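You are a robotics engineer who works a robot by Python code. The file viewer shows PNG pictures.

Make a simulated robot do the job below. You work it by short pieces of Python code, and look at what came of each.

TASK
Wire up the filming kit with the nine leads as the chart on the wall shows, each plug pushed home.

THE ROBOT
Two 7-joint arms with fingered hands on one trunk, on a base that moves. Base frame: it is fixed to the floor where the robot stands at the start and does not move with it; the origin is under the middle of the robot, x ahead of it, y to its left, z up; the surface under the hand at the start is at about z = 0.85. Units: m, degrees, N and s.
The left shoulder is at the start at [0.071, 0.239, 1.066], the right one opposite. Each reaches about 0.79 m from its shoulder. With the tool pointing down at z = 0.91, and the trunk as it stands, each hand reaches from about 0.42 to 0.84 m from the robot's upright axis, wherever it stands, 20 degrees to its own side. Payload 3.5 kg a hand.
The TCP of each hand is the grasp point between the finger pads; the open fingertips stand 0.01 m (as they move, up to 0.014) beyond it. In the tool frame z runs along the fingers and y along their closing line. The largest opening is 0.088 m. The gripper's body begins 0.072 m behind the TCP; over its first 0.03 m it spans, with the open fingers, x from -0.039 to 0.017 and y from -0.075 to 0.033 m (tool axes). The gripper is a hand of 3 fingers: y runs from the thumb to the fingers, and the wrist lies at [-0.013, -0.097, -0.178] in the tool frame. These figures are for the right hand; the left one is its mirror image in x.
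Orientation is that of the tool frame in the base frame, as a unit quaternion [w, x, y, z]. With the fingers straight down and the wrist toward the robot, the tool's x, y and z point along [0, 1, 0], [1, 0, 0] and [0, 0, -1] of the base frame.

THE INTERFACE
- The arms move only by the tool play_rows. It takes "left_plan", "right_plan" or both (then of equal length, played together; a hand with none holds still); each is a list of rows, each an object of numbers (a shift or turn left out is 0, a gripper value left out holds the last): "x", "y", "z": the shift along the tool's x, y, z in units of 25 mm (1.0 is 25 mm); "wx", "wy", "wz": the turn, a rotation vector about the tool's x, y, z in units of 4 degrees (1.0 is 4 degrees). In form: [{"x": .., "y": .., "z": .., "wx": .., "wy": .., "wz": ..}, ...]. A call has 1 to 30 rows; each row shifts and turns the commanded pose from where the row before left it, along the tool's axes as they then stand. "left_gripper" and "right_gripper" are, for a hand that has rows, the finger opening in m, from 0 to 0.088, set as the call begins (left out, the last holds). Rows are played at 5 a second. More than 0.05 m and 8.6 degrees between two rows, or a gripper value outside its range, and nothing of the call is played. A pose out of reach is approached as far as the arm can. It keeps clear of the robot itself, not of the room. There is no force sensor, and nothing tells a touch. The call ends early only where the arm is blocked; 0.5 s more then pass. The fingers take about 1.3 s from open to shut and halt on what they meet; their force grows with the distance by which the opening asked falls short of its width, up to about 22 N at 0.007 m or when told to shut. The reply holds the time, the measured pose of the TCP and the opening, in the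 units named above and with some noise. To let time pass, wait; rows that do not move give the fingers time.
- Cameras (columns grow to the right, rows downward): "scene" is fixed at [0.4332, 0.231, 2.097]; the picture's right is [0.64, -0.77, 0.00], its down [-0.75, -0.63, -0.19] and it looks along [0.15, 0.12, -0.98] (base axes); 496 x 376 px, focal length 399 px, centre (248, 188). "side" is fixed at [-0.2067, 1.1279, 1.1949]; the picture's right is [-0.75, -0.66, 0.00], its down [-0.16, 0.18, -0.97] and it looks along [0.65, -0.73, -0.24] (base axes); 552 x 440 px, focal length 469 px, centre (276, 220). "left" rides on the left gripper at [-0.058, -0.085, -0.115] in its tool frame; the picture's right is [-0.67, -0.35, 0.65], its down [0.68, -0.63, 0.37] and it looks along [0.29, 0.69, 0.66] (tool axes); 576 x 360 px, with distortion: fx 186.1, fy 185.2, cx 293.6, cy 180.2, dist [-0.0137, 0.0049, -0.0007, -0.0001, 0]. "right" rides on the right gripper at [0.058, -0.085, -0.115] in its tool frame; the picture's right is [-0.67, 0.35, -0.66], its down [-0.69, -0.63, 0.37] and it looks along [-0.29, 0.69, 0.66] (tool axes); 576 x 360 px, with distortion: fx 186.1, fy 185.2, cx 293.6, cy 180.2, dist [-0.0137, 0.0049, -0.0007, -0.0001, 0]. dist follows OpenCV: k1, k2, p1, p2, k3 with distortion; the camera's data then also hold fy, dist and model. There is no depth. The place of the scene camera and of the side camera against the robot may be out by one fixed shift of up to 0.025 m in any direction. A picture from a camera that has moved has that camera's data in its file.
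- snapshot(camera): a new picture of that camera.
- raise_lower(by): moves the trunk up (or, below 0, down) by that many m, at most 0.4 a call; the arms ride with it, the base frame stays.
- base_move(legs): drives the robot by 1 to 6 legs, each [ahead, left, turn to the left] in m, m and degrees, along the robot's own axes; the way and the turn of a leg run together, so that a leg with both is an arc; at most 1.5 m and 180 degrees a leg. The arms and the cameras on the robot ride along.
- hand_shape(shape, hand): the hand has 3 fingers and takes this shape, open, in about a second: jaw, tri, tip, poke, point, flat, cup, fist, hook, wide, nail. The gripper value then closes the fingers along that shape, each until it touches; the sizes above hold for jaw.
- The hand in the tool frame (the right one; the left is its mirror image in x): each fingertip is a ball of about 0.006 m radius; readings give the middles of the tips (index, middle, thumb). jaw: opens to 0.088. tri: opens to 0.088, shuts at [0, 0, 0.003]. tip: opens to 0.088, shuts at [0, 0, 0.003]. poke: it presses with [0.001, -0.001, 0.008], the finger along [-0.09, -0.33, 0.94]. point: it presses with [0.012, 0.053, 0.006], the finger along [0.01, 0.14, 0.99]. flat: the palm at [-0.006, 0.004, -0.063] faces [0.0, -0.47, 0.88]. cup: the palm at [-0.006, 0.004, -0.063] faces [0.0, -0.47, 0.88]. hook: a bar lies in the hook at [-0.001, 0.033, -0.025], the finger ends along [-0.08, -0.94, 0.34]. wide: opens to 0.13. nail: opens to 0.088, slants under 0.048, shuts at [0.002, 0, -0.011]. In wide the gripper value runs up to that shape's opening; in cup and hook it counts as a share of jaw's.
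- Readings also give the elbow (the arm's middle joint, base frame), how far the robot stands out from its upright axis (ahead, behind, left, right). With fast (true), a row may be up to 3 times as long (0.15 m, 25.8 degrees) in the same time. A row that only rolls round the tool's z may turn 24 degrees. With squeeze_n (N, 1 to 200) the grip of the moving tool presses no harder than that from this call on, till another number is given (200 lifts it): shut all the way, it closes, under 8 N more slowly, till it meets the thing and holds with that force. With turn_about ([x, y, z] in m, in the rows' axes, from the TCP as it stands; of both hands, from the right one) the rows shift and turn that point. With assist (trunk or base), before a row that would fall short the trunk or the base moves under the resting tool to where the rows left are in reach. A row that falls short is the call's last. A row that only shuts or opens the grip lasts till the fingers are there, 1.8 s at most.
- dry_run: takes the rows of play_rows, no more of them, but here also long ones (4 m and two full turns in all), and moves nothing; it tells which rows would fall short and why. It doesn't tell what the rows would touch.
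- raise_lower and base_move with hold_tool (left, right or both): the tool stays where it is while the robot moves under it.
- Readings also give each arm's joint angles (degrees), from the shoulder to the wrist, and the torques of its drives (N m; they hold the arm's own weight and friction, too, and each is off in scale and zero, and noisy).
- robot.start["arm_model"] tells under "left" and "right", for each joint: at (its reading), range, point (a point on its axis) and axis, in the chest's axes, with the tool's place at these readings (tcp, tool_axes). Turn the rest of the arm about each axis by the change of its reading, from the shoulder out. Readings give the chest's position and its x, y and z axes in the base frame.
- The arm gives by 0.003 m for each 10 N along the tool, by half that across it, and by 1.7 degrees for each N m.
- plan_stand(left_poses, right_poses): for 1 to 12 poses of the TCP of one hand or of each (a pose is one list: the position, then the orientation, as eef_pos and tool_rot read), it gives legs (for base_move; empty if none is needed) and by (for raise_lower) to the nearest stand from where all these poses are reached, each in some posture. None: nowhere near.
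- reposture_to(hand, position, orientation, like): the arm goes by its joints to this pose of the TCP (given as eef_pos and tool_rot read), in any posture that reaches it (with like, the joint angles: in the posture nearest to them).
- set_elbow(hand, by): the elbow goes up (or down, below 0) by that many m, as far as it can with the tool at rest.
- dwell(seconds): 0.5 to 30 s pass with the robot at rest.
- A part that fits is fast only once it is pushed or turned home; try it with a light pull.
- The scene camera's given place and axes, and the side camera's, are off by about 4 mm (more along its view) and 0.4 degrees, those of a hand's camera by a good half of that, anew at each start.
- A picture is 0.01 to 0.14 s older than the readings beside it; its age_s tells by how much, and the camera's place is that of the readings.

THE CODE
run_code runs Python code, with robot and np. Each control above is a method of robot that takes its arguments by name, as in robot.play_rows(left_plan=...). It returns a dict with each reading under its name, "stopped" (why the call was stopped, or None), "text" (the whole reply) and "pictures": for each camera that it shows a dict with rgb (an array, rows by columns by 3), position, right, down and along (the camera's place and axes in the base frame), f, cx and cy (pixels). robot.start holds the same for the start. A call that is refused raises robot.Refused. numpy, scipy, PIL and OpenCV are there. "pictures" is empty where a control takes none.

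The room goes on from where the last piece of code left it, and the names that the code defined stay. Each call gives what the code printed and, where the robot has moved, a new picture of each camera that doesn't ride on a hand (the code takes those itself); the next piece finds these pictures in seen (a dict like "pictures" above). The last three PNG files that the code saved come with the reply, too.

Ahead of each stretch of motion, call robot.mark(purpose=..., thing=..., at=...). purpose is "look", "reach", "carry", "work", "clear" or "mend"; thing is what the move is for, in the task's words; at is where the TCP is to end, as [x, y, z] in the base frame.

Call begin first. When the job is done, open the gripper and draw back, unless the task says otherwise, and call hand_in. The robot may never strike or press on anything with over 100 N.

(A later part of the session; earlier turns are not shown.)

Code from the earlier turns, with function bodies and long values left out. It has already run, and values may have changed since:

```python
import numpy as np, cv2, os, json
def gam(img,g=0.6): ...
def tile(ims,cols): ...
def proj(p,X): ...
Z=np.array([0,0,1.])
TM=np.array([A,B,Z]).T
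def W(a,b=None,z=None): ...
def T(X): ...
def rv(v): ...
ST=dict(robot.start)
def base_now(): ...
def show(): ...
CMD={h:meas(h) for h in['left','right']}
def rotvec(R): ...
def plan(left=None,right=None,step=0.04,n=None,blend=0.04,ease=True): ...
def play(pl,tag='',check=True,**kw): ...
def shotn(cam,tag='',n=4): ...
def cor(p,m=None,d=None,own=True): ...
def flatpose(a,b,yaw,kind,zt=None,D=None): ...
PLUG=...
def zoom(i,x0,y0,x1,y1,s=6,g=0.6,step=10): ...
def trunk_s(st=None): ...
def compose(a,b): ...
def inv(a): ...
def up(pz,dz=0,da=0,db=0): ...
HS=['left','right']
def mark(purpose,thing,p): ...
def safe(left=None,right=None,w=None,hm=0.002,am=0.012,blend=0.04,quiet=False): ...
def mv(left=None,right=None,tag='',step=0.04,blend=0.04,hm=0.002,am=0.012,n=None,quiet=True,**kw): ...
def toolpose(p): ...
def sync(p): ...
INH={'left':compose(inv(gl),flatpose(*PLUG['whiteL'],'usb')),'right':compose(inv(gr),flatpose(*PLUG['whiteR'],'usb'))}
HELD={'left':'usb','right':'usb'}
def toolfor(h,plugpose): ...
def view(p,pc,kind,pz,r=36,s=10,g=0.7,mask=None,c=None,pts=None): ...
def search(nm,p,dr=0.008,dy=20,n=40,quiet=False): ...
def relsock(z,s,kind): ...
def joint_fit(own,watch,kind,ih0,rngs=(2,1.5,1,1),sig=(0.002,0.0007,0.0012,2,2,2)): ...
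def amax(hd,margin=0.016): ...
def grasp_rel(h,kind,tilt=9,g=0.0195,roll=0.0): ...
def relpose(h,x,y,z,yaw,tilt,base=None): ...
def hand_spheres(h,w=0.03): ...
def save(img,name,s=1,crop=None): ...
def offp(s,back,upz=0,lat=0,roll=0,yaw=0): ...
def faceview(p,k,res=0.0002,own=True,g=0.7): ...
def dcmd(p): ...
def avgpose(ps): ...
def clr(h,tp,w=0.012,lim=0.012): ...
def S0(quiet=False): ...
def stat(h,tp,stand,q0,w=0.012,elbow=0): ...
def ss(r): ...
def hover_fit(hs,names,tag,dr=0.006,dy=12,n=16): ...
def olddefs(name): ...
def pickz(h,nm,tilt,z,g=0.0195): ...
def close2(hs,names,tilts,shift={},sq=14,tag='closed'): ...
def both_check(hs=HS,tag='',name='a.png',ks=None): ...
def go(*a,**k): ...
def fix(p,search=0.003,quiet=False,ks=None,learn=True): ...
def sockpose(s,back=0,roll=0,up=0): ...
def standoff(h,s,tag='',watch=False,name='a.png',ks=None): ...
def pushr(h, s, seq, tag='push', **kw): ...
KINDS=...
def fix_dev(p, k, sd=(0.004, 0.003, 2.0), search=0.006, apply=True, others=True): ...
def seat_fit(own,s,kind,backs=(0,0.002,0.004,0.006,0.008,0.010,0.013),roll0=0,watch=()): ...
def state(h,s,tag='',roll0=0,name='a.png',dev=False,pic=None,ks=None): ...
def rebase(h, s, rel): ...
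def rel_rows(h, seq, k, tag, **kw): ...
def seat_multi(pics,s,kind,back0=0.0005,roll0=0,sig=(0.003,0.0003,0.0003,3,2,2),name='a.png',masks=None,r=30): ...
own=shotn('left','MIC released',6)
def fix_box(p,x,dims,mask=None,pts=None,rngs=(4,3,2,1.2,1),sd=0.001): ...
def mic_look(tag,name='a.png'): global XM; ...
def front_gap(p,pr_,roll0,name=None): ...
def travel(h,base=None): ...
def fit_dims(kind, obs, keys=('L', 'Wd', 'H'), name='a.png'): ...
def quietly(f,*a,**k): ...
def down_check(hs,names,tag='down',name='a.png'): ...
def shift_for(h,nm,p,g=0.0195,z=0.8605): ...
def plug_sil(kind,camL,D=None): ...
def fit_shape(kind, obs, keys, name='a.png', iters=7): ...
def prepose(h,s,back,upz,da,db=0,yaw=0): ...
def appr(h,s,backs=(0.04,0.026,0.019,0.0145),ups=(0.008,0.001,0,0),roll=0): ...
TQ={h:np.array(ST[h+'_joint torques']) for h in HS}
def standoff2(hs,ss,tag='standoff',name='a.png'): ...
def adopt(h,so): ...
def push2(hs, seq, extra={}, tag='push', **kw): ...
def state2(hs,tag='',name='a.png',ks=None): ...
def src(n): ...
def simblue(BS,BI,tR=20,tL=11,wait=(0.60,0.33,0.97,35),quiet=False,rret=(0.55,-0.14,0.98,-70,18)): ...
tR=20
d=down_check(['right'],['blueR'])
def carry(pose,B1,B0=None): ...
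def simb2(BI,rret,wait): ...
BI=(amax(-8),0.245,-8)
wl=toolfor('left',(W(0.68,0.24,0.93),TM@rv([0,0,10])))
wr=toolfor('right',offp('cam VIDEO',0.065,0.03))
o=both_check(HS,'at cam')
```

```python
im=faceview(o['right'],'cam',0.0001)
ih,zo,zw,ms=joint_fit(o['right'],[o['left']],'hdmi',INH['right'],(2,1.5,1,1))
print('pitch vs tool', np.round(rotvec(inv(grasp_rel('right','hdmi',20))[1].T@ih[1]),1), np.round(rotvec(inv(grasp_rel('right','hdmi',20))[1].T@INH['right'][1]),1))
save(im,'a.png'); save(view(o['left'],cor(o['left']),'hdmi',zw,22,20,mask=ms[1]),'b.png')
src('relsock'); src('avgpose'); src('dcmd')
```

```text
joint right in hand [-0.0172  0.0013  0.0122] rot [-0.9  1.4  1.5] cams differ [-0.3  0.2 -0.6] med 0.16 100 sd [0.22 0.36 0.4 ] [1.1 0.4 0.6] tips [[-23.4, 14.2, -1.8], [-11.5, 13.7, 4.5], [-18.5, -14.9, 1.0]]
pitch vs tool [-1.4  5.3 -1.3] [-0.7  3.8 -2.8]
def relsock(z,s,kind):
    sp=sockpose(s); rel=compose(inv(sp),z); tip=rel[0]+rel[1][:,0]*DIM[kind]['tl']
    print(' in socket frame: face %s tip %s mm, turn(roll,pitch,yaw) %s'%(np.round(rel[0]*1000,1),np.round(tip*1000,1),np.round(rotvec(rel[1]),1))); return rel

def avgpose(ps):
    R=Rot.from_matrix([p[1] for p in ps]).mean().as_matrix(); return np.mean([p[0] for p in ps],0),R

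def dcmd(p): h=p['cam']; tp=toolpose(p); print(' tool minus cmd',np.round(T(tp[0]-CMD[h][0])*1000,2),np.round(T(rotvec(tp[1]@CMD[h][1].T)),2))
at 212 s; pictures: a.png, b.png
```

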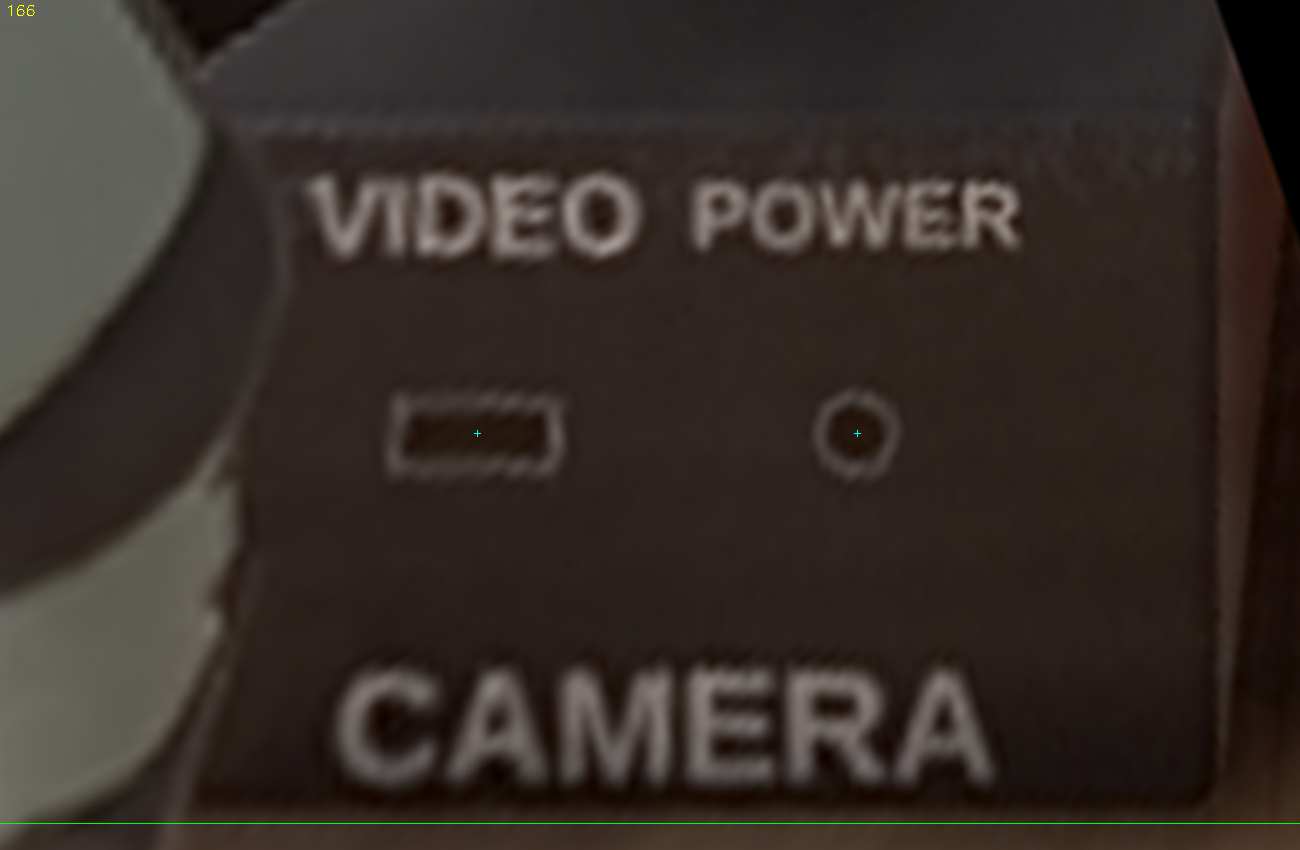

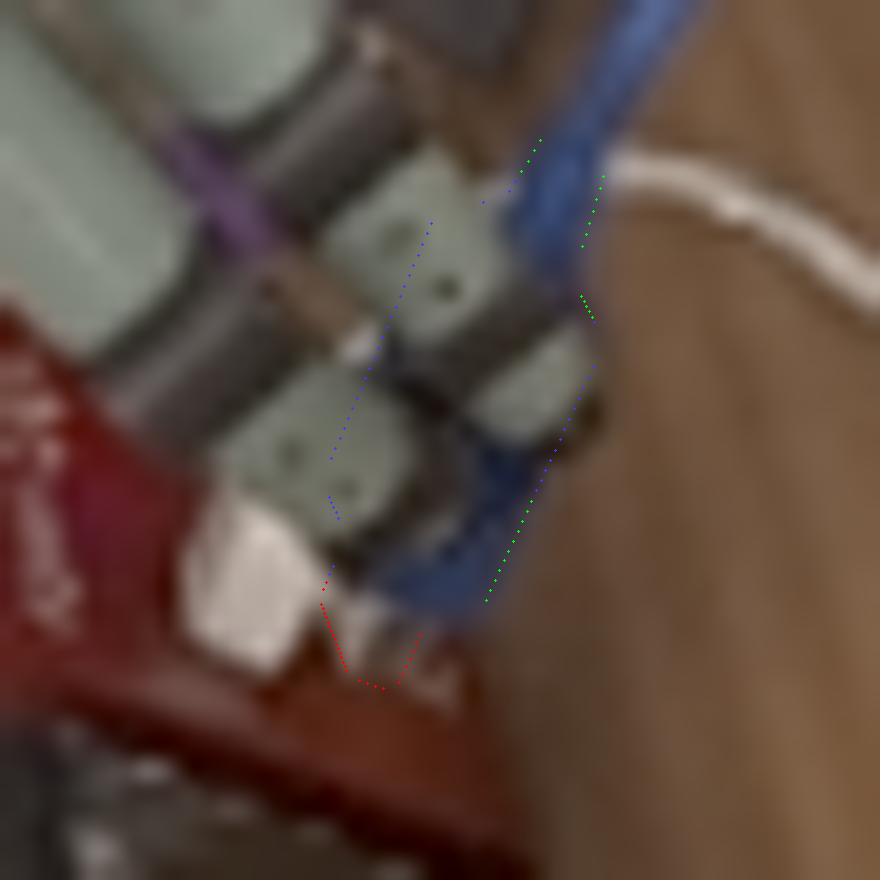

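```python
INH['right']=avgpose([INH['right'],ih,ih]); sync(o['right']); SS={'right':'cam VIDEO','left':'mix CAMERA'}
mv(None,appr('right','cam VIDEO',(0.04,0.026,0.019,0.0138)),'appr',step=0.014,blend=0.01)
TQ['right']=np.array(ST['right_joint torques'])
so=standoff2(['right'],['cam VIDEO'])
wl_=fix(shotn('left','watch',6),quiet=True)
ih,zo,zw,ms=joint_fit(so['right'][0],[wl_],'hdmi',so['right'][1],(2,1.5,1,1)); relsock(zo,'cam VIDEO','hdmi')
save(tile([view(wl_,cor(wl_),'hdmi',zw,22,16,mask=ms[1],pts=[sockpose('cam VIDEO')[0]]),cv2.resize(gam(wl_),None,fx=1.5,fy=1.5)],2),'b.png'); print(clr('right',CMD['right']))
```

```text
appr right at [0.7258 0.0022 0.8942] err mm [-2.6  1.7 -1.1] deg [-0.21  0.08  0.22] w 0.0158
 fix 167 right standoff {'mix': 1, 'cam': 7} med 0.05 max 0.14 [ 1.1 -1.5  1.5] [ 0.05 -0.06  0.06] sd 0.25
 tool minus cmd [-0.53  0.89 -0.76] [-0.07 -0.04  0.25]
 joint right in hand [-0.0159  0.0002  0.0132] rot [-0.8  4.1 -1.9] cams differ [0. 0. 0.] med 0.18 43 sd [0.47 0.58 0.67] [1.1 1.1 1.2] tips [[-23.3, 14.3, -1.6], [-11.6, 12.3, 7.0], [-19.5, -14.3, 0.6]]
 in socket frame: face [-15.    0.1  -2.5] tip [-6.4 -0.1 -3.1] mm, turn(roll,pitch,yaw) [-0.9  4.1 -1.7]
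 joint right in hand [-0.0154  0.001   0.0144] rot [0.5 2.5 1.5] cams differ [-0.5  0.3 -1.1] med 0.13 75 sd [0.26 0.41 0.44] [1.  0.6 0.7] tips [[-22.9, 14.1, -1.6], [-11.7, 11.9, 7.6], [-20.0, -14.6, 1.1]]
 in socket frame: face [-15.    0.9  -3.7] tip [-6.5  0.9 -4.7] mm, turn(roll,pitch,yaw) [-0.3  6.6 -0.3]
[]
at 214 s; pictures: scene, side, a.png, b.png
```

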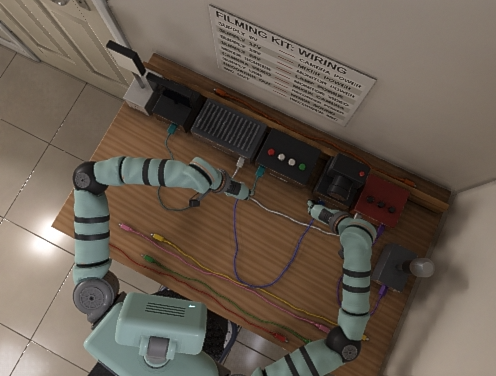

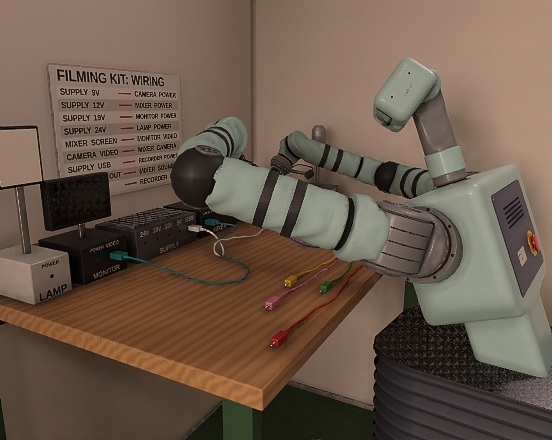

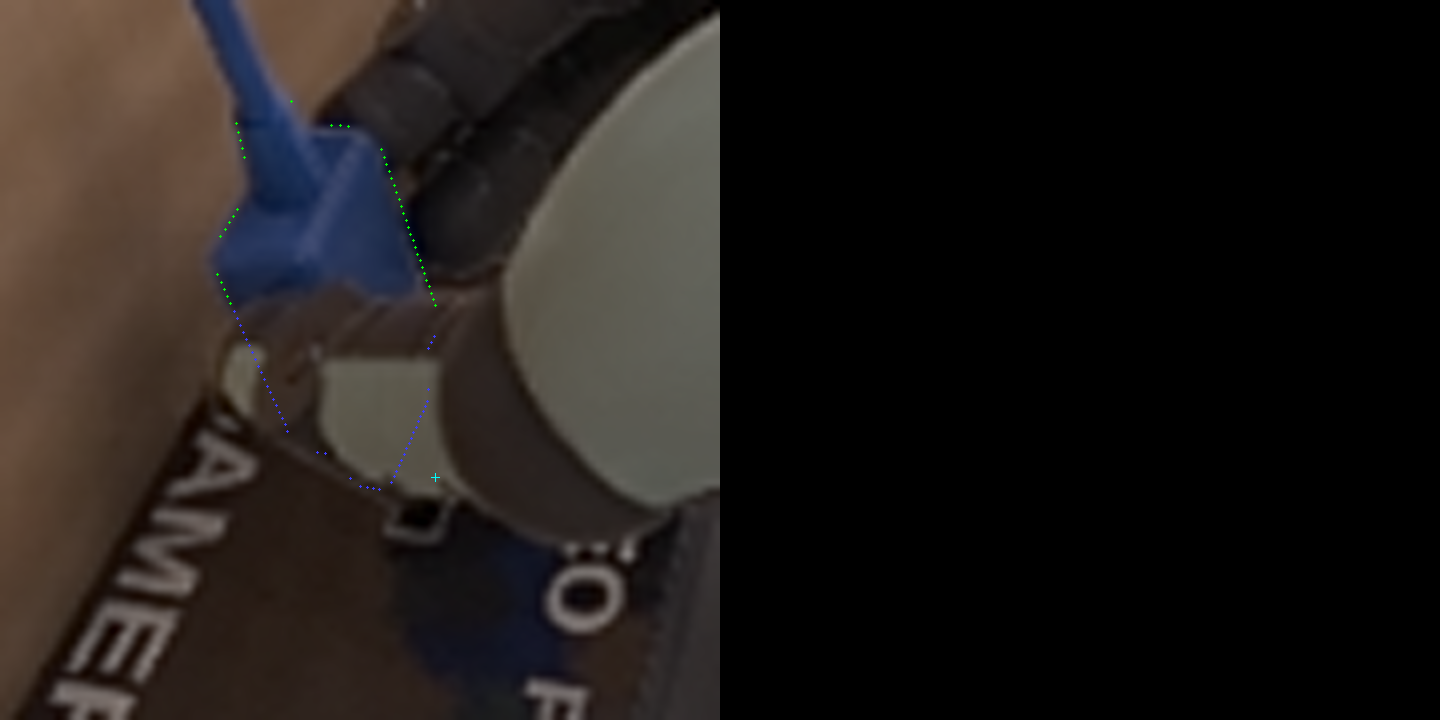

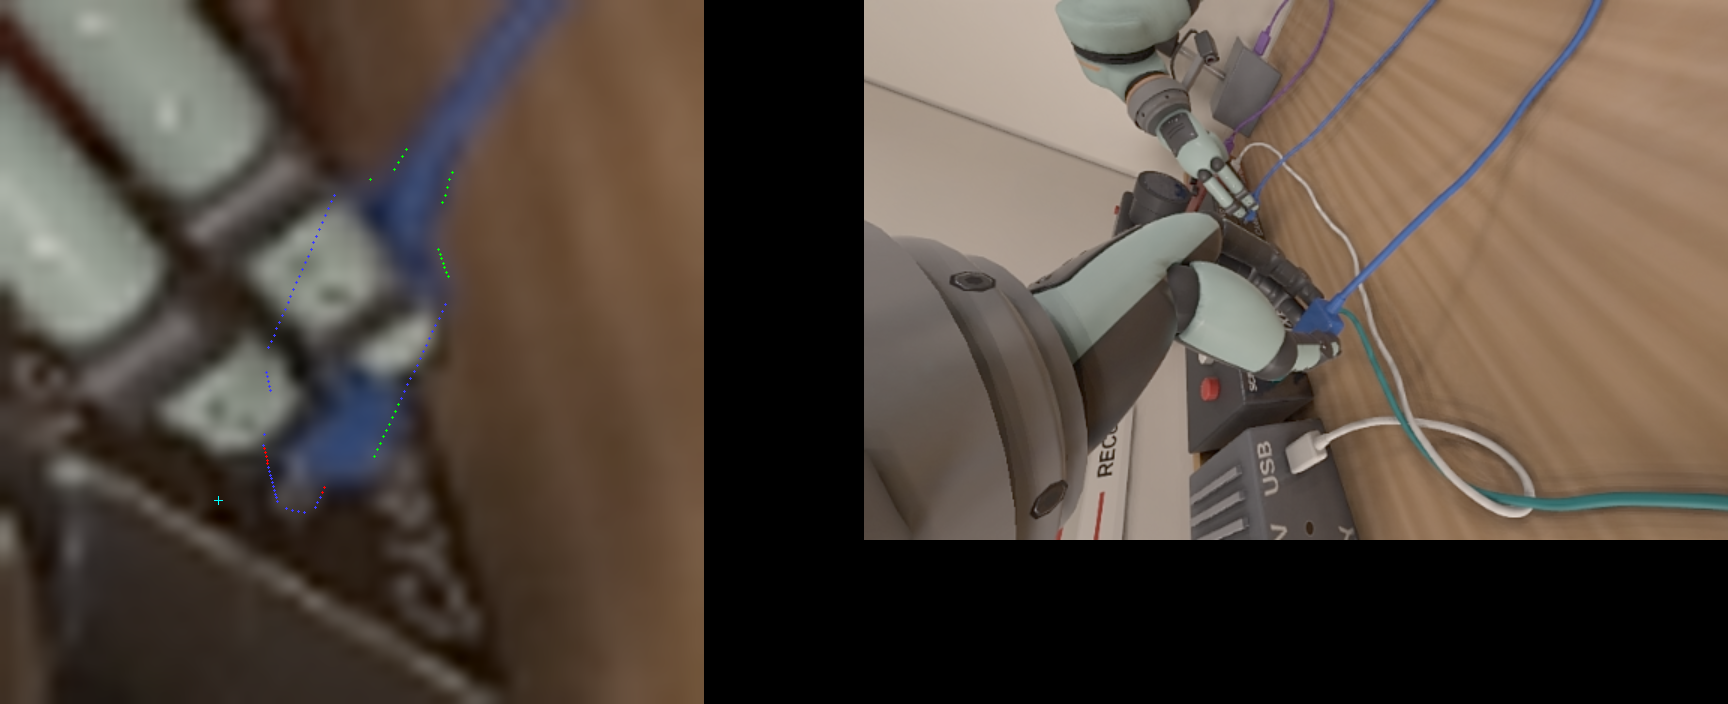

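```python
print(ST['right_fingertips'],ST['clock'])
def draw_spheres(p,h,tp,x0,y0,x1,y1,s=6,w=0.016,idx=range(5,18)):
    im=zoom(p,x0,y0,x1,y1,s); pc=cor(p); S=hand_spheres(h,w)
    for i in idx:
        c=tp[0]+tp[1]@S[i,:3]; v=c-pc['position']; v/=np.linalg.norm(v); e1=np.cross(v,Z); e1/=np.linalg.norm(e1); e2=np.cross(v,e1); t=np.linspace(0,6.28,50)[:,None]
        for q in proj(pc,c+S[i,3]*(np.cos(t)*e1+np.sin(t)*e2)): cv2.circle(im,(int((q[0]-x0)*s),int((q[1]-y0)*s)),1,(255,255,0) if i>=14 else (0,255,0),-1)
    t=np.linspace(0,6.28,60); L=np.array([W(0.7585,-0.0165+0.029*np.cos(a),0.984+0.029*np.sin(a)) for a in t])
    for q in proj(pc,L): cv2.circle(im,(int((q[0]-x0)*s),int((q[1]-y0)*s)),1,(255,0,0),-1)
    return im
tp=toolpose(so['right'][0])
save(draw_spheres(wl_,'right',tp,110,0,290,165,7),'a.png')
own=so['right'][0]; save(draw_spheres(own,'right',tp,280,100,576,360,4,idx=[14,15]),'b.png')
for t in(12,14,15,16,17,18,20):
    ih=inv(grasp_rel('right','hdmi',t,g=0.0205)); print(t,[ (b,[c for c in clr('right',compose(offp('cam VIDEO',b),inv(ih)),0.016,0.012) if c[1]=='lens']) for b in(0,0.004)])
```

```text
[[0.0046, 0.016, 0.0043], [-0.0097, 0.0135, 0.0023], [0.0015, -0.0127, 0.0025]] 213.8
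Traceback (most recent call last):
  File "code183", line 12, in <module>
    own=so['right'][0]; save(draw_spheres(own,'right',tp,280,100,576,360,4,idx=[14,15]),'b.png')
                             ~~~~~~~~~~~~^^^^^^^^^^^^^^^^^^^^^^^^^^^^^^^^^^^^^^^^^^^^^^
  File "code183", line 6, in draw_spheres
    for q in proj(pc,c+S[i,3]*(np.cos(t)*e1+np.sin(t)*e2)): cv2.circle(im,(int((q[0]-x0)*s),int((q[1]-y0)*s)),1,(255,255,0) if i>=14 else (0,255,0),-1)
                                                            ~~~~~~~~~~^^^^^^^^^^^^^^^^^^^^^^^^^^^^^^^^^^^^^^^^^^^^^^^^^^^^^^^^^^^^^^^^^^^^^^^^^^^^^^^^^
cv2.error: OpenCV(4.12.0) :-1: error: (-5:Bad argument) in function 'circle'
> Overload resolution failed:
>  - Can't parse 'center'. Sequence item with index 0 has a wrong type
>  - Can't parse 'center'. Sequence item with index 0 has a wrong type
at 214 s; pictures: a.png
```

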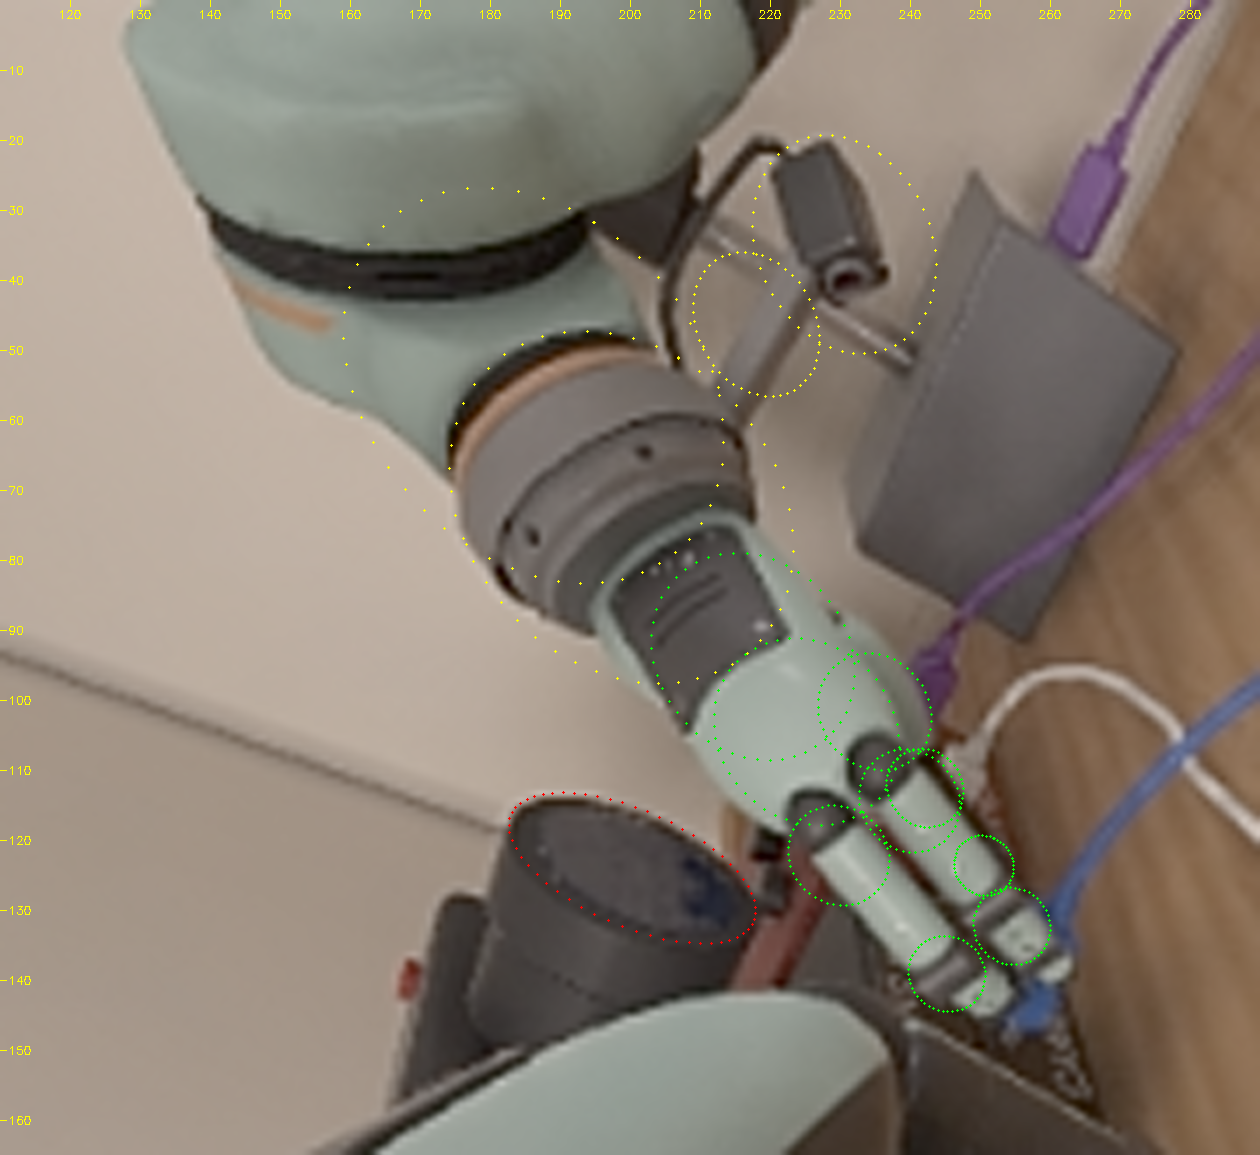

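```python
for t in(12,14,15,16,17,18,20):
    ih=inv(grasp_rel('right','hdmi',t,g=0.0205)); print(t,[ (b,[c[::2] for c in clr('right',compose(offp('cam VIDEO',b),inv(ih)),0.016,0.012) if c[1]=='lens']) for b in(0,0.004)])
print('L at cam VIDEO',clr('left',toolfor('left',offp('cam VIDEO',0)),0.016,0.015))
ih=inv(grasp_rel('right','hdmi',12,g=0.0205)); print('R at mix CAMERA',clr('right',compose(offp('mix CAMERA',0),inv(ih)),0.016,0.015))
b=base_now()
for st in[b,(amax(-15),0.245,-15),(amax(-20),0.245,-20),(amax(-25),0.24,-25)]:
    r=stat('left',toolfor('left',offp('cam VIDEO',-0.008)),(*st,trunk_s()),ST['left_joint angles']); r2=stat('right',compose(offp('mix CAMERA',-0.008),inv(ih)),(*st,trunk_s()),ST['right_joint angles']); print(np.round(st,3),'L',ss(r),'| R',ss(r2))
```

```text
12 [(0, [('palm', 8.5), ('palm2', 7.2), ('flange', -4.2)]), (0.004, [('palm2', 11.2), ('flange', -0.6)])]
14 [(0, [('palm', 11.2), ('palm2', 10.4), ('flange', -0.5)]), (0.004, [('flange', 3.2)])]
15 [(0, [('palm2', 11.9), ('flange', 1.4)]), (0.004, [('flange', 5.2)])]
16 [(0, [('flange', 3.3)]), (0.004, [('flange', 7.1)])]
17 [(0, [('flange', 5.2)]), (0.004, [('flange', 9.0)])]
18 [(0, [('flange', 7.1)]), (0.004, [('flange', 11.0)])]
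20 [(0, [('flange', 10.9)]), (0.004, [])]
L at cam VIDEO [('mid', 'cam', 6.2), ('thb', 'cam', 13.5), ('mid2', 'cam', 5.4), ('mid3', 'cam', 5.7), ('kn2', 'lens', 5.1), ('thb2', 'cam', 14.5), ('palm', 'lens', 7.5), ('palm2', 'lens', 6.2)]
R at mix CAMERA [('mid', 'mix', 6.1), ('thb', 'mix', 14.2), ('mid2', 'mix', 5.2), ('mid3', 'mix', 5.4), ('flange', 'lens', 13.0), ('flange2', 'lens', 13.8)]
[ 0.057  0.244 -8.5  ] L ERR33 lim23(j4) q4 25 13 flange/lens | R lim26(j5) q4 44 8 flange/lens
[  0.035   0.245 -15.   ] L ERR21 lim3(j4) q4 5 11 flange/lens | R ERR21 lim3(j5) q4 17 11 flange/lens
[  0.024   0.245 -20.   ] L lim9(j4) q4 11 12 flange/lens | R ERR48 lim8(j5) q4 19 16 flange/lens
[  0.015   0.24  -25.   ] L lim32(j5) q4 38 12 flange/lens | R ERR73 lim4(j5) q4 15 21 flange/lens
at 214 s; pictures: none, as the robot has not moved
```

```python
sync(so['right'][0]); tR=16
PLUG['blueR']=[0.737,0.002,0.0]
g=pickz('right','blueR',tR,0.8635,g=0.0205)
print(clr('right',g,0.032,0.015))
s=S0(); s.move(None,[g],'down')
mark('mend','blue lead: right plug tipped in the grip, set it down and grip anew',g[0])
safe(None,[g],hm=-0.01)
play(plan(None,[g],n=3),'setdown',squeeze_n=4,right_gripper=0.0)
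p=fix(shotn('right','setdown',4)); dcmd(p); print(ST['right_fingertips'])
w_=fix(shotn('left','watch',4),quiet=True)
fp=flatpose(*PLUG['blueR'],'hdmi')
save(tile([view(p,cor(p),'hdmi',fp,45,8),view(w_,cor(w_),'hdmi',fp,24,15)],2),'a.png')
```

```text
[('idx', 'table', 1.0), ('mid', 'table', 4.9), ('thb', 'table', 1.7), ('idx2', 'table', 10.3), ('mid2', 'table', 14.8), ('thb2', 'table', 14.3)]
down | arms apart 160
   r lim 27(j5) q4 67 sv 0.078 hand 23 idx3/table arm 27 flange/lens q [ 99  54 -53  67 137 -91 -44] el [ 0.41 -0.18  0.98]
check | arms apart 160
   r lim 27(j5) q4 67 sv 0.078 hand 23 idx3/table arm 27 flange/lens q [ 99  54 -53  67 137 -91 -44] el [ 0.41 -0.18  0.98]
  setdown right at [0.7145 0.0052 0.8635] err mm [-1.2  1.7  0. ] deg [ 0.08 -0.11 -0.34] w 0.0161
 fix 169 right setdown {'mix': 4, 'cam': 12} med 0.06 max 0.35 [ 0.2 -1.7 -0. ] [0.09 0.   0.08] sd 0.18
 tool minus cmd [0.08 0.19 1.63] [ 0.02 -0.13 -0.17]
[[0.005, 0.0159, 0.0031], [-0.0104, 0.0142, 0.0019], [0.0016, -0.0139, 0.0034]]
at 215 s; pictures: scene, side, a.png
```

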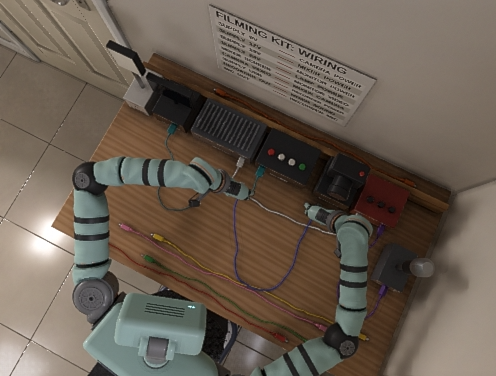

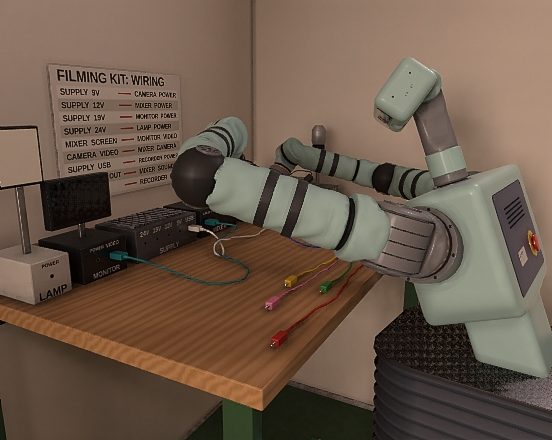

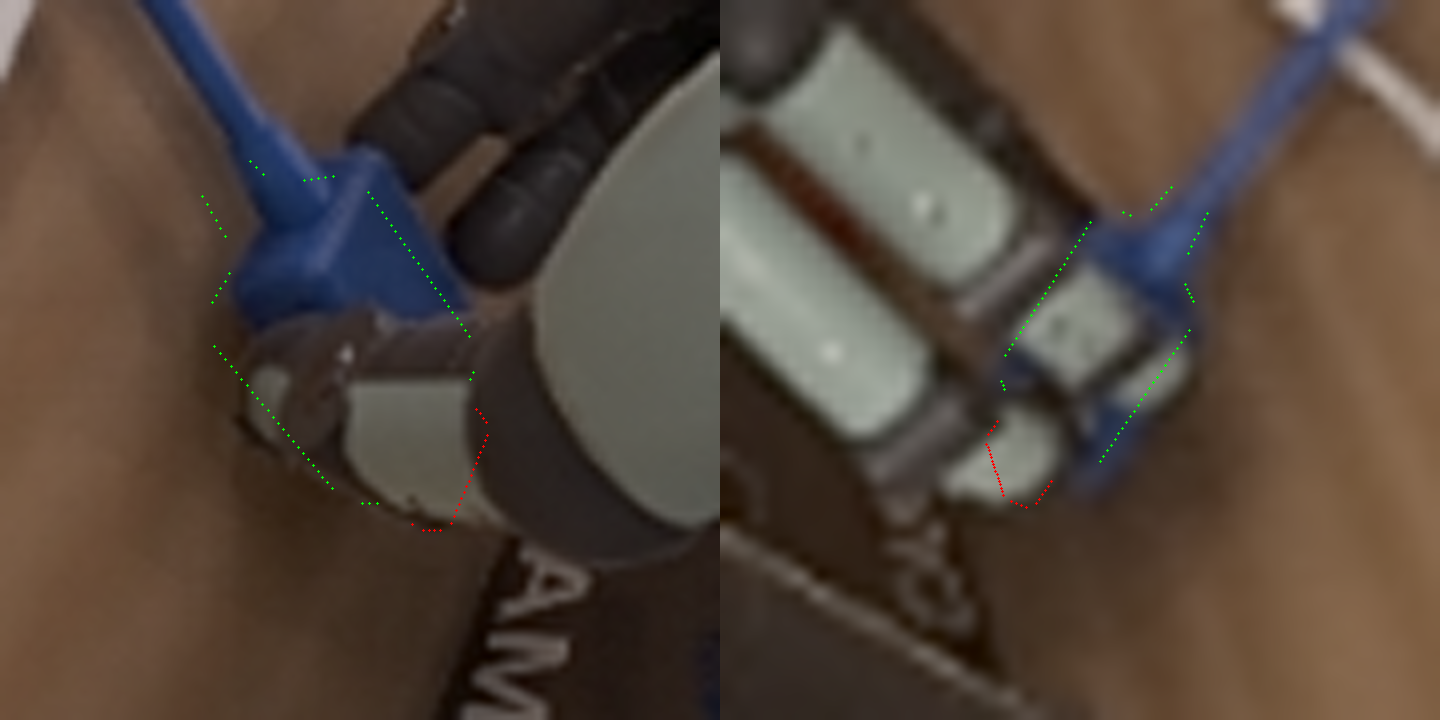

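```python
HELD['right']=None
play({'right':[up(CMD['right'],-0.0025)]*3},'open',check=False,squeeze_n=14,right_gripper=0.031)
p=fix(shotn('right','open',5)); dcmd(p); PLUG['blueR']=[0.736,0.005,0]; search('blueR',p,0.005,10,20)
d=down_check(['right'],['blueR']); print(T(shift_for('right','blueR',d['right'],g=0.0205,z=0.8605))*1000)
```

```text
open right at [0.7149 0.0035 0.8619] err mm [-0.8 -0.   0.9] deg [ 0.1   0.14 -0.24] w 0.029
 fix 171 right open {'mix': 5, 'cam': 11} med 0.09 max 0.27 [ 0.3 -0.6  0.2] [0.16 0.01 0.16] sd 0.18
 tool minus cmd [ 0.15 -0.78  0.97] [ 0.17 -0.03 -0.17]
blueR search [0.736 0.005 0.   ] -> [ 0.7369  0.0029 -6.1207] 0.363
blueR [ 0.7369  0.0029 -6.1207] -> [ 0.737   0.003  -5.7822] med 0.16 58
 fix 172 right down {'mix': 4, 'cam': 11} med 0.08 max 0.23 [ 0.2 -0.6  0.1] [0.18 0.01 0.16] sd 0.18
 tool minus cmd [ 0.12 -0.77  0.99] [ 0.18 -0.03 -0.18]
blueR [ 0.737   0.003  -5.7822] -> [ 0.737   0.003  -5.7899] med 0.16 58
   right tips [[-27.1, 19.4, -0.3], [-12.8, 20.0, 4.2], [-19.1, -25.5, -0.2]] tcp z 0.8620
[-0.1415  1.8613 -1.4892]
at 216 s; pictures: scene, side, a.png
```

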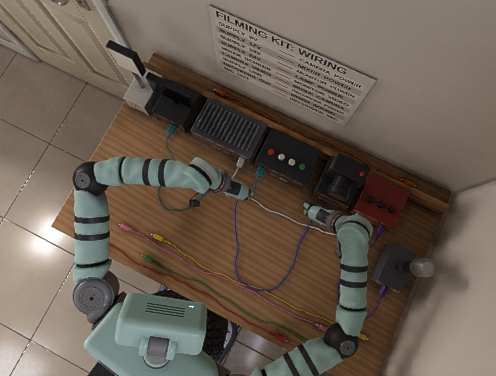

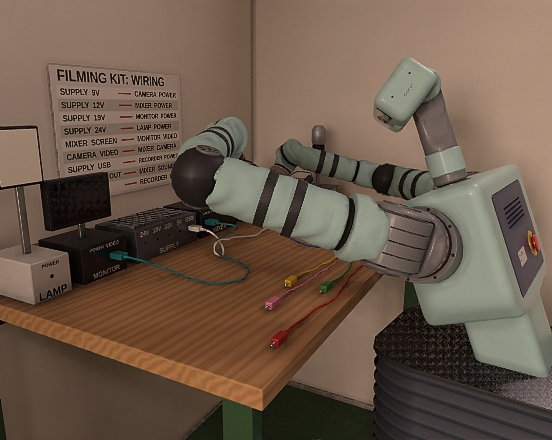

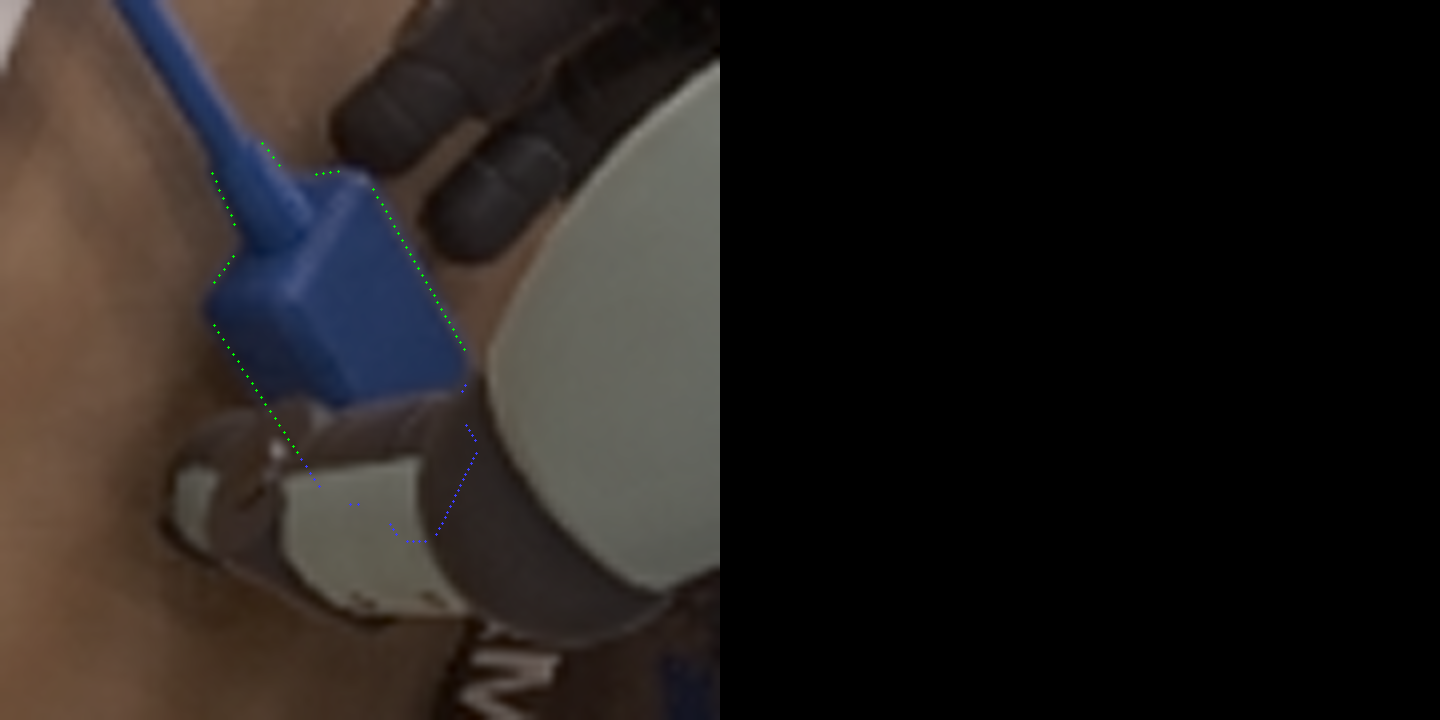

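```python
c=close2(['right'],['blueR'],[tR],{'right':shift_for('right','blueR',d['right'],g=0.020,z=0.8595)},sq=11)
print(ST['right_fingertips'], np.round(rotvec(inv(grasp_rel('right','hdmi',16))[1].T@INH['right'][1]),1))
```

```text
close right at [0.7146 0.0085 0.8619] err mm [-1.4  3.2  3.4] deg [ 0.42 -0.03 -0.18] w 0.0186
 joint right in hand [-0.0182  0.0005  0.0085] rot [ 0.9  2.2 -0.4] cams differ [0. 0. 0.] med 0.17 49 sd [0.42 0.54 0.66] [1.4 1.2 1. ] tips [[-23.5, 16.8, -2.8], [-11.0, 15.0, 2.8], [-18.5, -17.1, -0.0]]
  plug z over table 6.7, tool-cmd [-0.1  2.3  4.1]
[[0.0048, 0.0176, 0.0036], [-0.0088, 0.0156, 0.0023], [-0.0004, -0.0164, 0.003]] [ 0.9  2.2 -0.4]
at 217 s; pictures: scene, side, b.png
```

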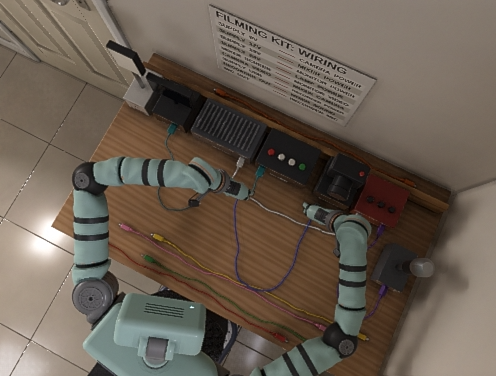

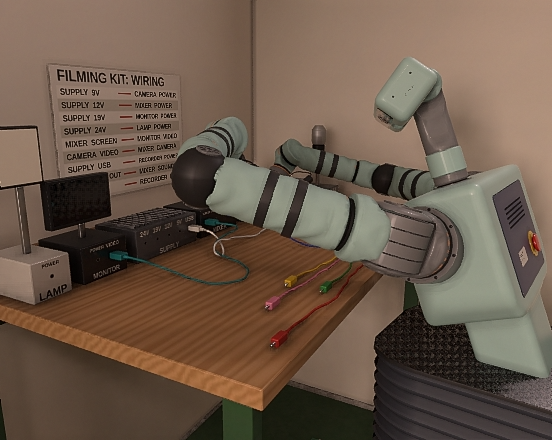

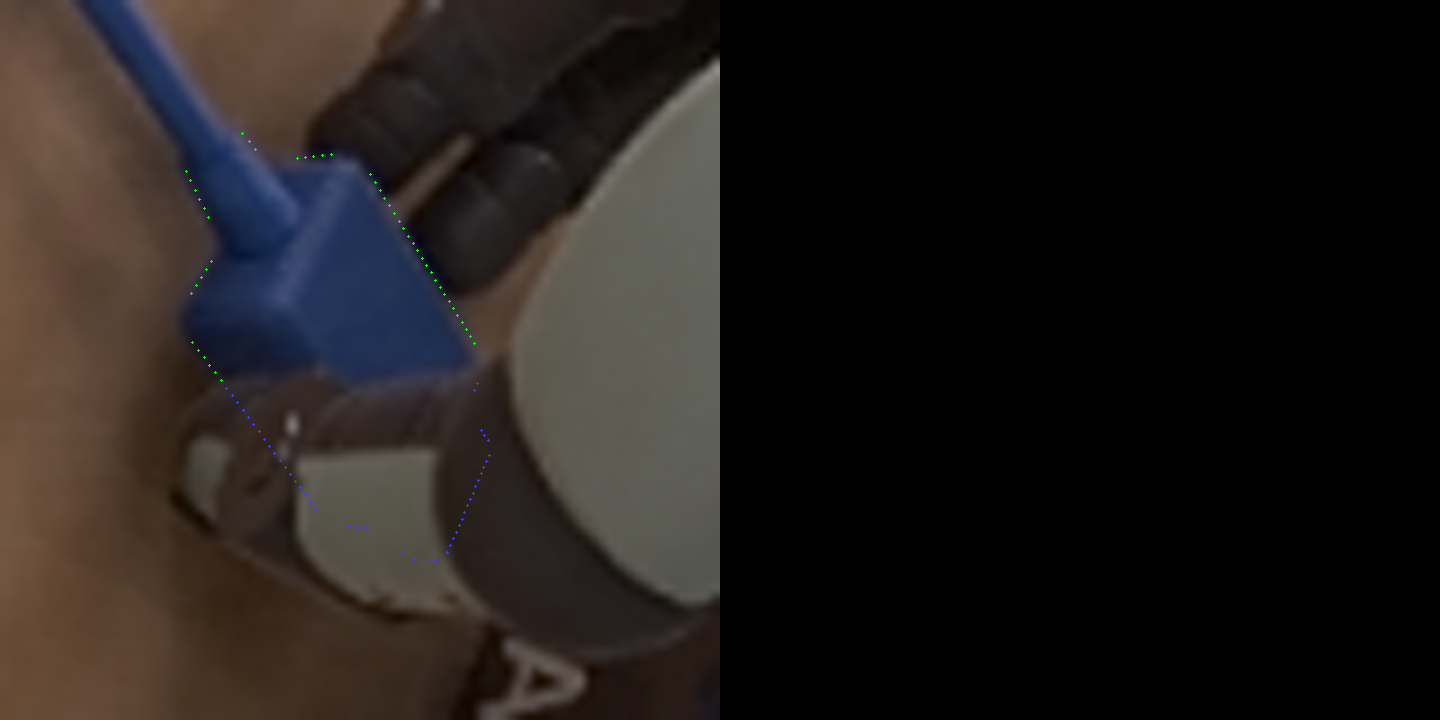

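```python
mark('carry','blue lead to CAMERA VIDEO',toolfor('right',offp('cam VIDEO',0.0))[0])
mv(None,[toolfor('right',offp('cam VIDEO',b,u)) for b,u in((0.026,-0.012),(0.021,-0.001),(0.0138,0))],'appr',step=0.012,blend=0.01,hm=-0.01,am=0.008)
TQ['right']=np.array(ST['right_joint torques'])
def standoff_w(h,s,tag='standoff'):
    so=standoff2([h],[s],tag)[h]; oh='left' if h=='right' else 'right'; k=KINDS[s]
    w_=fix(shotn(oh,'watch',6),quiet=True)
    ih,zo,zw,ms=joint_fit(so[0],[w_],k,so[1],(2,1.5,1,1)); rel=relsock(zo,s,k)
    save(tile([view(w_,cor(w_),k,zw,22,16,mask=ms[1],pts=[sockpose(s)[0]]),cv2.resize(gam(w_),None,fx=1.5,fy=1.5)],2),'b.png'); return so,(so[0],ih,zo,rel)
so,sj=standoff_w('right','cam VIDEO')
print(np.round(rotvec(inv(grasp_rel('right','hdmi',16))[1].T@sj[1][1]),1))
```

```text
appr right at [0.7286 0.0033 0.8936] err mm [-0.5  1.7 -0.5] deg [ 0.06  0.18 -0.22] w 0.0174
 fix 174 right standoff {'mix': 4, 'cam': 7} med 0.05 max 0.42 [0.3 0.3 0.9] [ 0.06 -0.01  0.05] sd 0.24
 tool minus cmd [0.27 0.24 0.79] [ 0.14  0.11 -0.06]
 joint right in hand [-0.0183  0.0007  0.0081] rot [-0.5 -0.6  3.3] cams differ [0. 0. 0.] med 0.13 45 sd [0.46 0.56 0.65] [1.5 1.3 1. ] tips [[-22.8, 12.5, -3.2], [-10.3, 14.8, 2.1], [-20.0, -15.7, 0.4]]
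 in socket frame: face [-13.6   0.3   1.2] tip [-5.   0.8  1.3] mm, turn(roll,pitch,yaw) [-0.4 -0.5  3.2]
 joint right in hand [-0.0181  0.001   0.0082] rot [-0.9  0.5  0.7] cams differ [-0.3  0.1 -0.4] med 0.17 65 sd [0.25 0.46 0.55] [1.4 0.9 0.8] tips [[-22.5, 12.5, -3.0], [-10.0, 14.6, 2.5], [-20.0, -15.8, 0.2]]
 in socket frame: face [-13.7   0.7   1. ] tip [-5.2  1.2  1. ] mm, turn(roll,pitch,yaw) [-1.3 -0.1  4. ]
[-0.5  1.9  3.6]
at 219 s; pictures: scene, side, a.png, b.png
```

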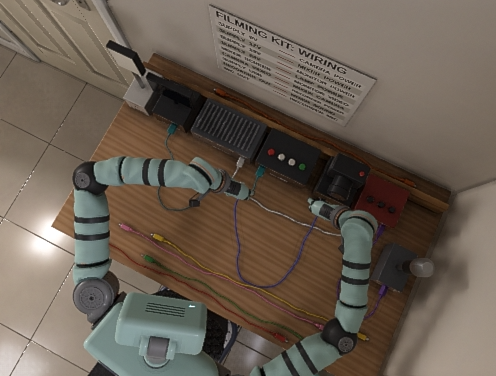

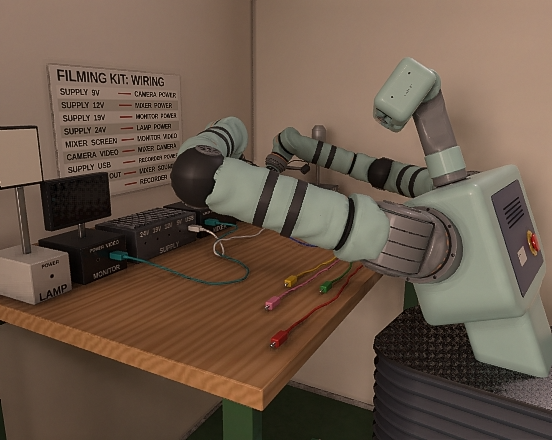

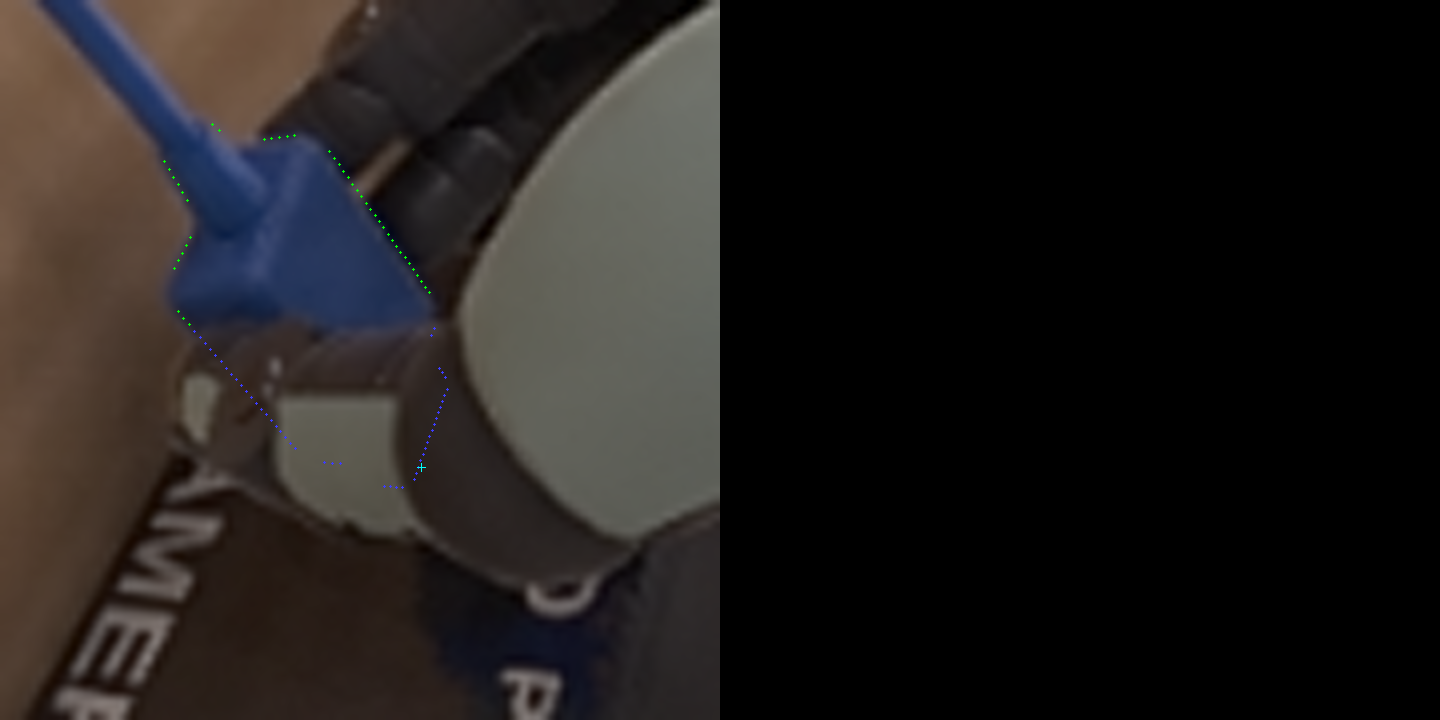

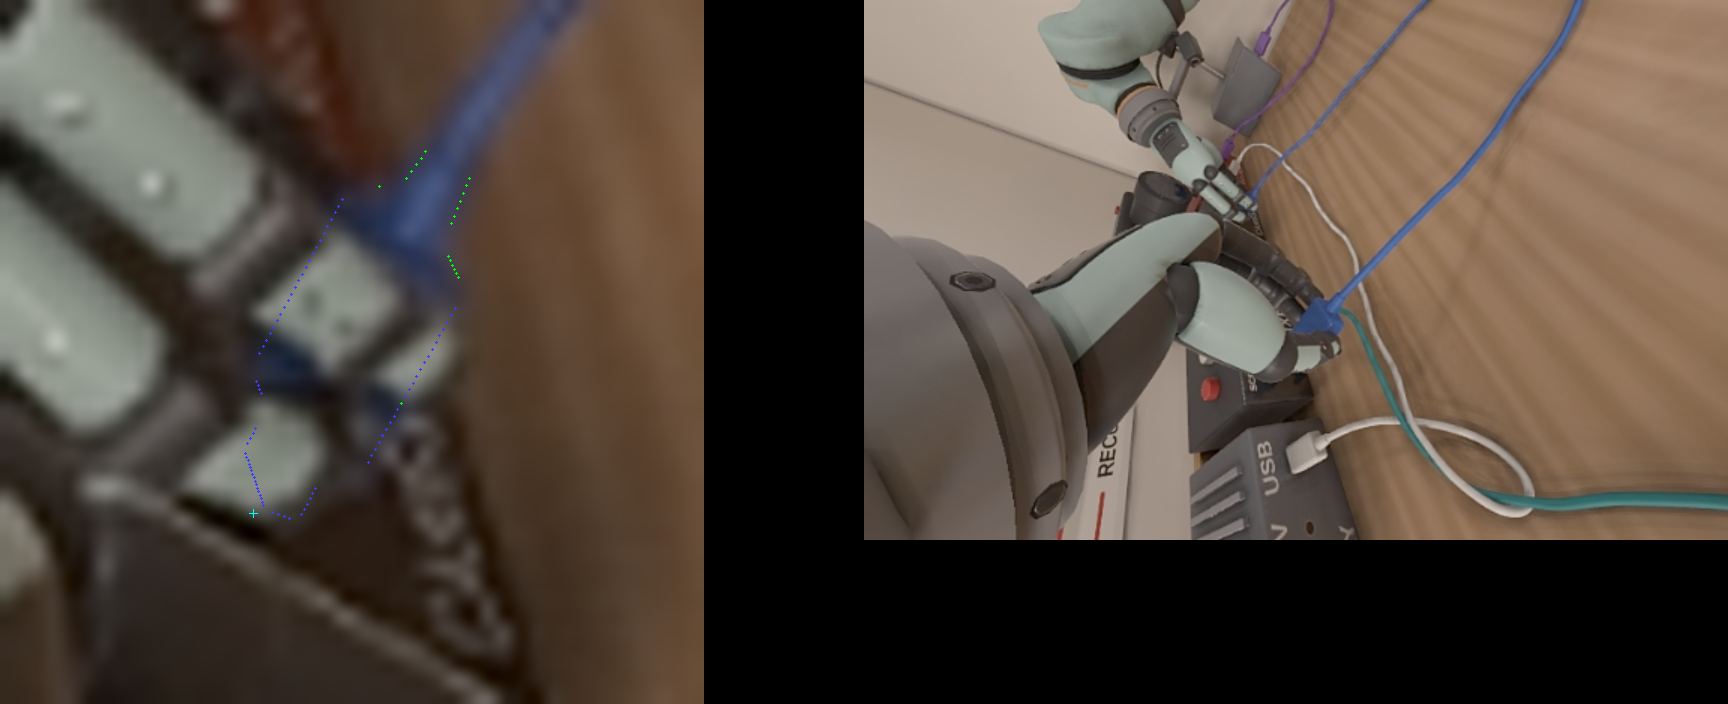

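```python
INH['right']=avgpose([so[1],sj[1]]); sync(so[0])
print(clr('right',toolfor('right',offp('cam VIDEO',0)),0.016,0.008))
mark('work','blue lead: push the plug home in CAMERA VIDEO',toolfor('right',offp('cam VIDEO',0.0))[0])
push2(['right'],[(12,0,0,0),(10.5,0,0,0),(9,0,0,0),(7.5,0,0,0),(6,0,-0.2,0),(4.6,0,-0.3,0)],tag='feed')
st=state2(['right'],'fed')
```

```text
[('mid', 'cam', 4.0), ('mid2', 'cam', 3.7), ('mid3', 'cam', 4.7), ('flange', 'lens', 7.6)]
  feed right at [0.7352 0.0031 0.8936] err mm [-3.2  0.5 -0. ] deg [ 0.15  0.02 -0.14] w 0.0169
right cam VIDEO force [ 7.2  0.4 -1.1] w 0.0169
 fix 176 right fed {'mix': 14, 'cam': 7} med 0.09 max 0.36 [-0.2  0.4  0.2] [0.   0.02 0.14] sd 0.23
 tool minus cmd [-2.11 -0.36  0.13] [ 0.14 -0.03 -0.05]
 in socket frame: face [-10.2  -0.6  -0.6] tip [-1.6 -0.6 -0.9] mm, turn(roll,pitch,yaw) [-0.2  1.8  0. ]
  score 0.368 med 0.17 n 50 sd 0.46
  tips [[-19.9, 12.7, -3.4], [-6.3, 13.7, 2.8], [-19.3, -15.7, -1.2]]
at 220 s; pictures: scene, side, a.png
```

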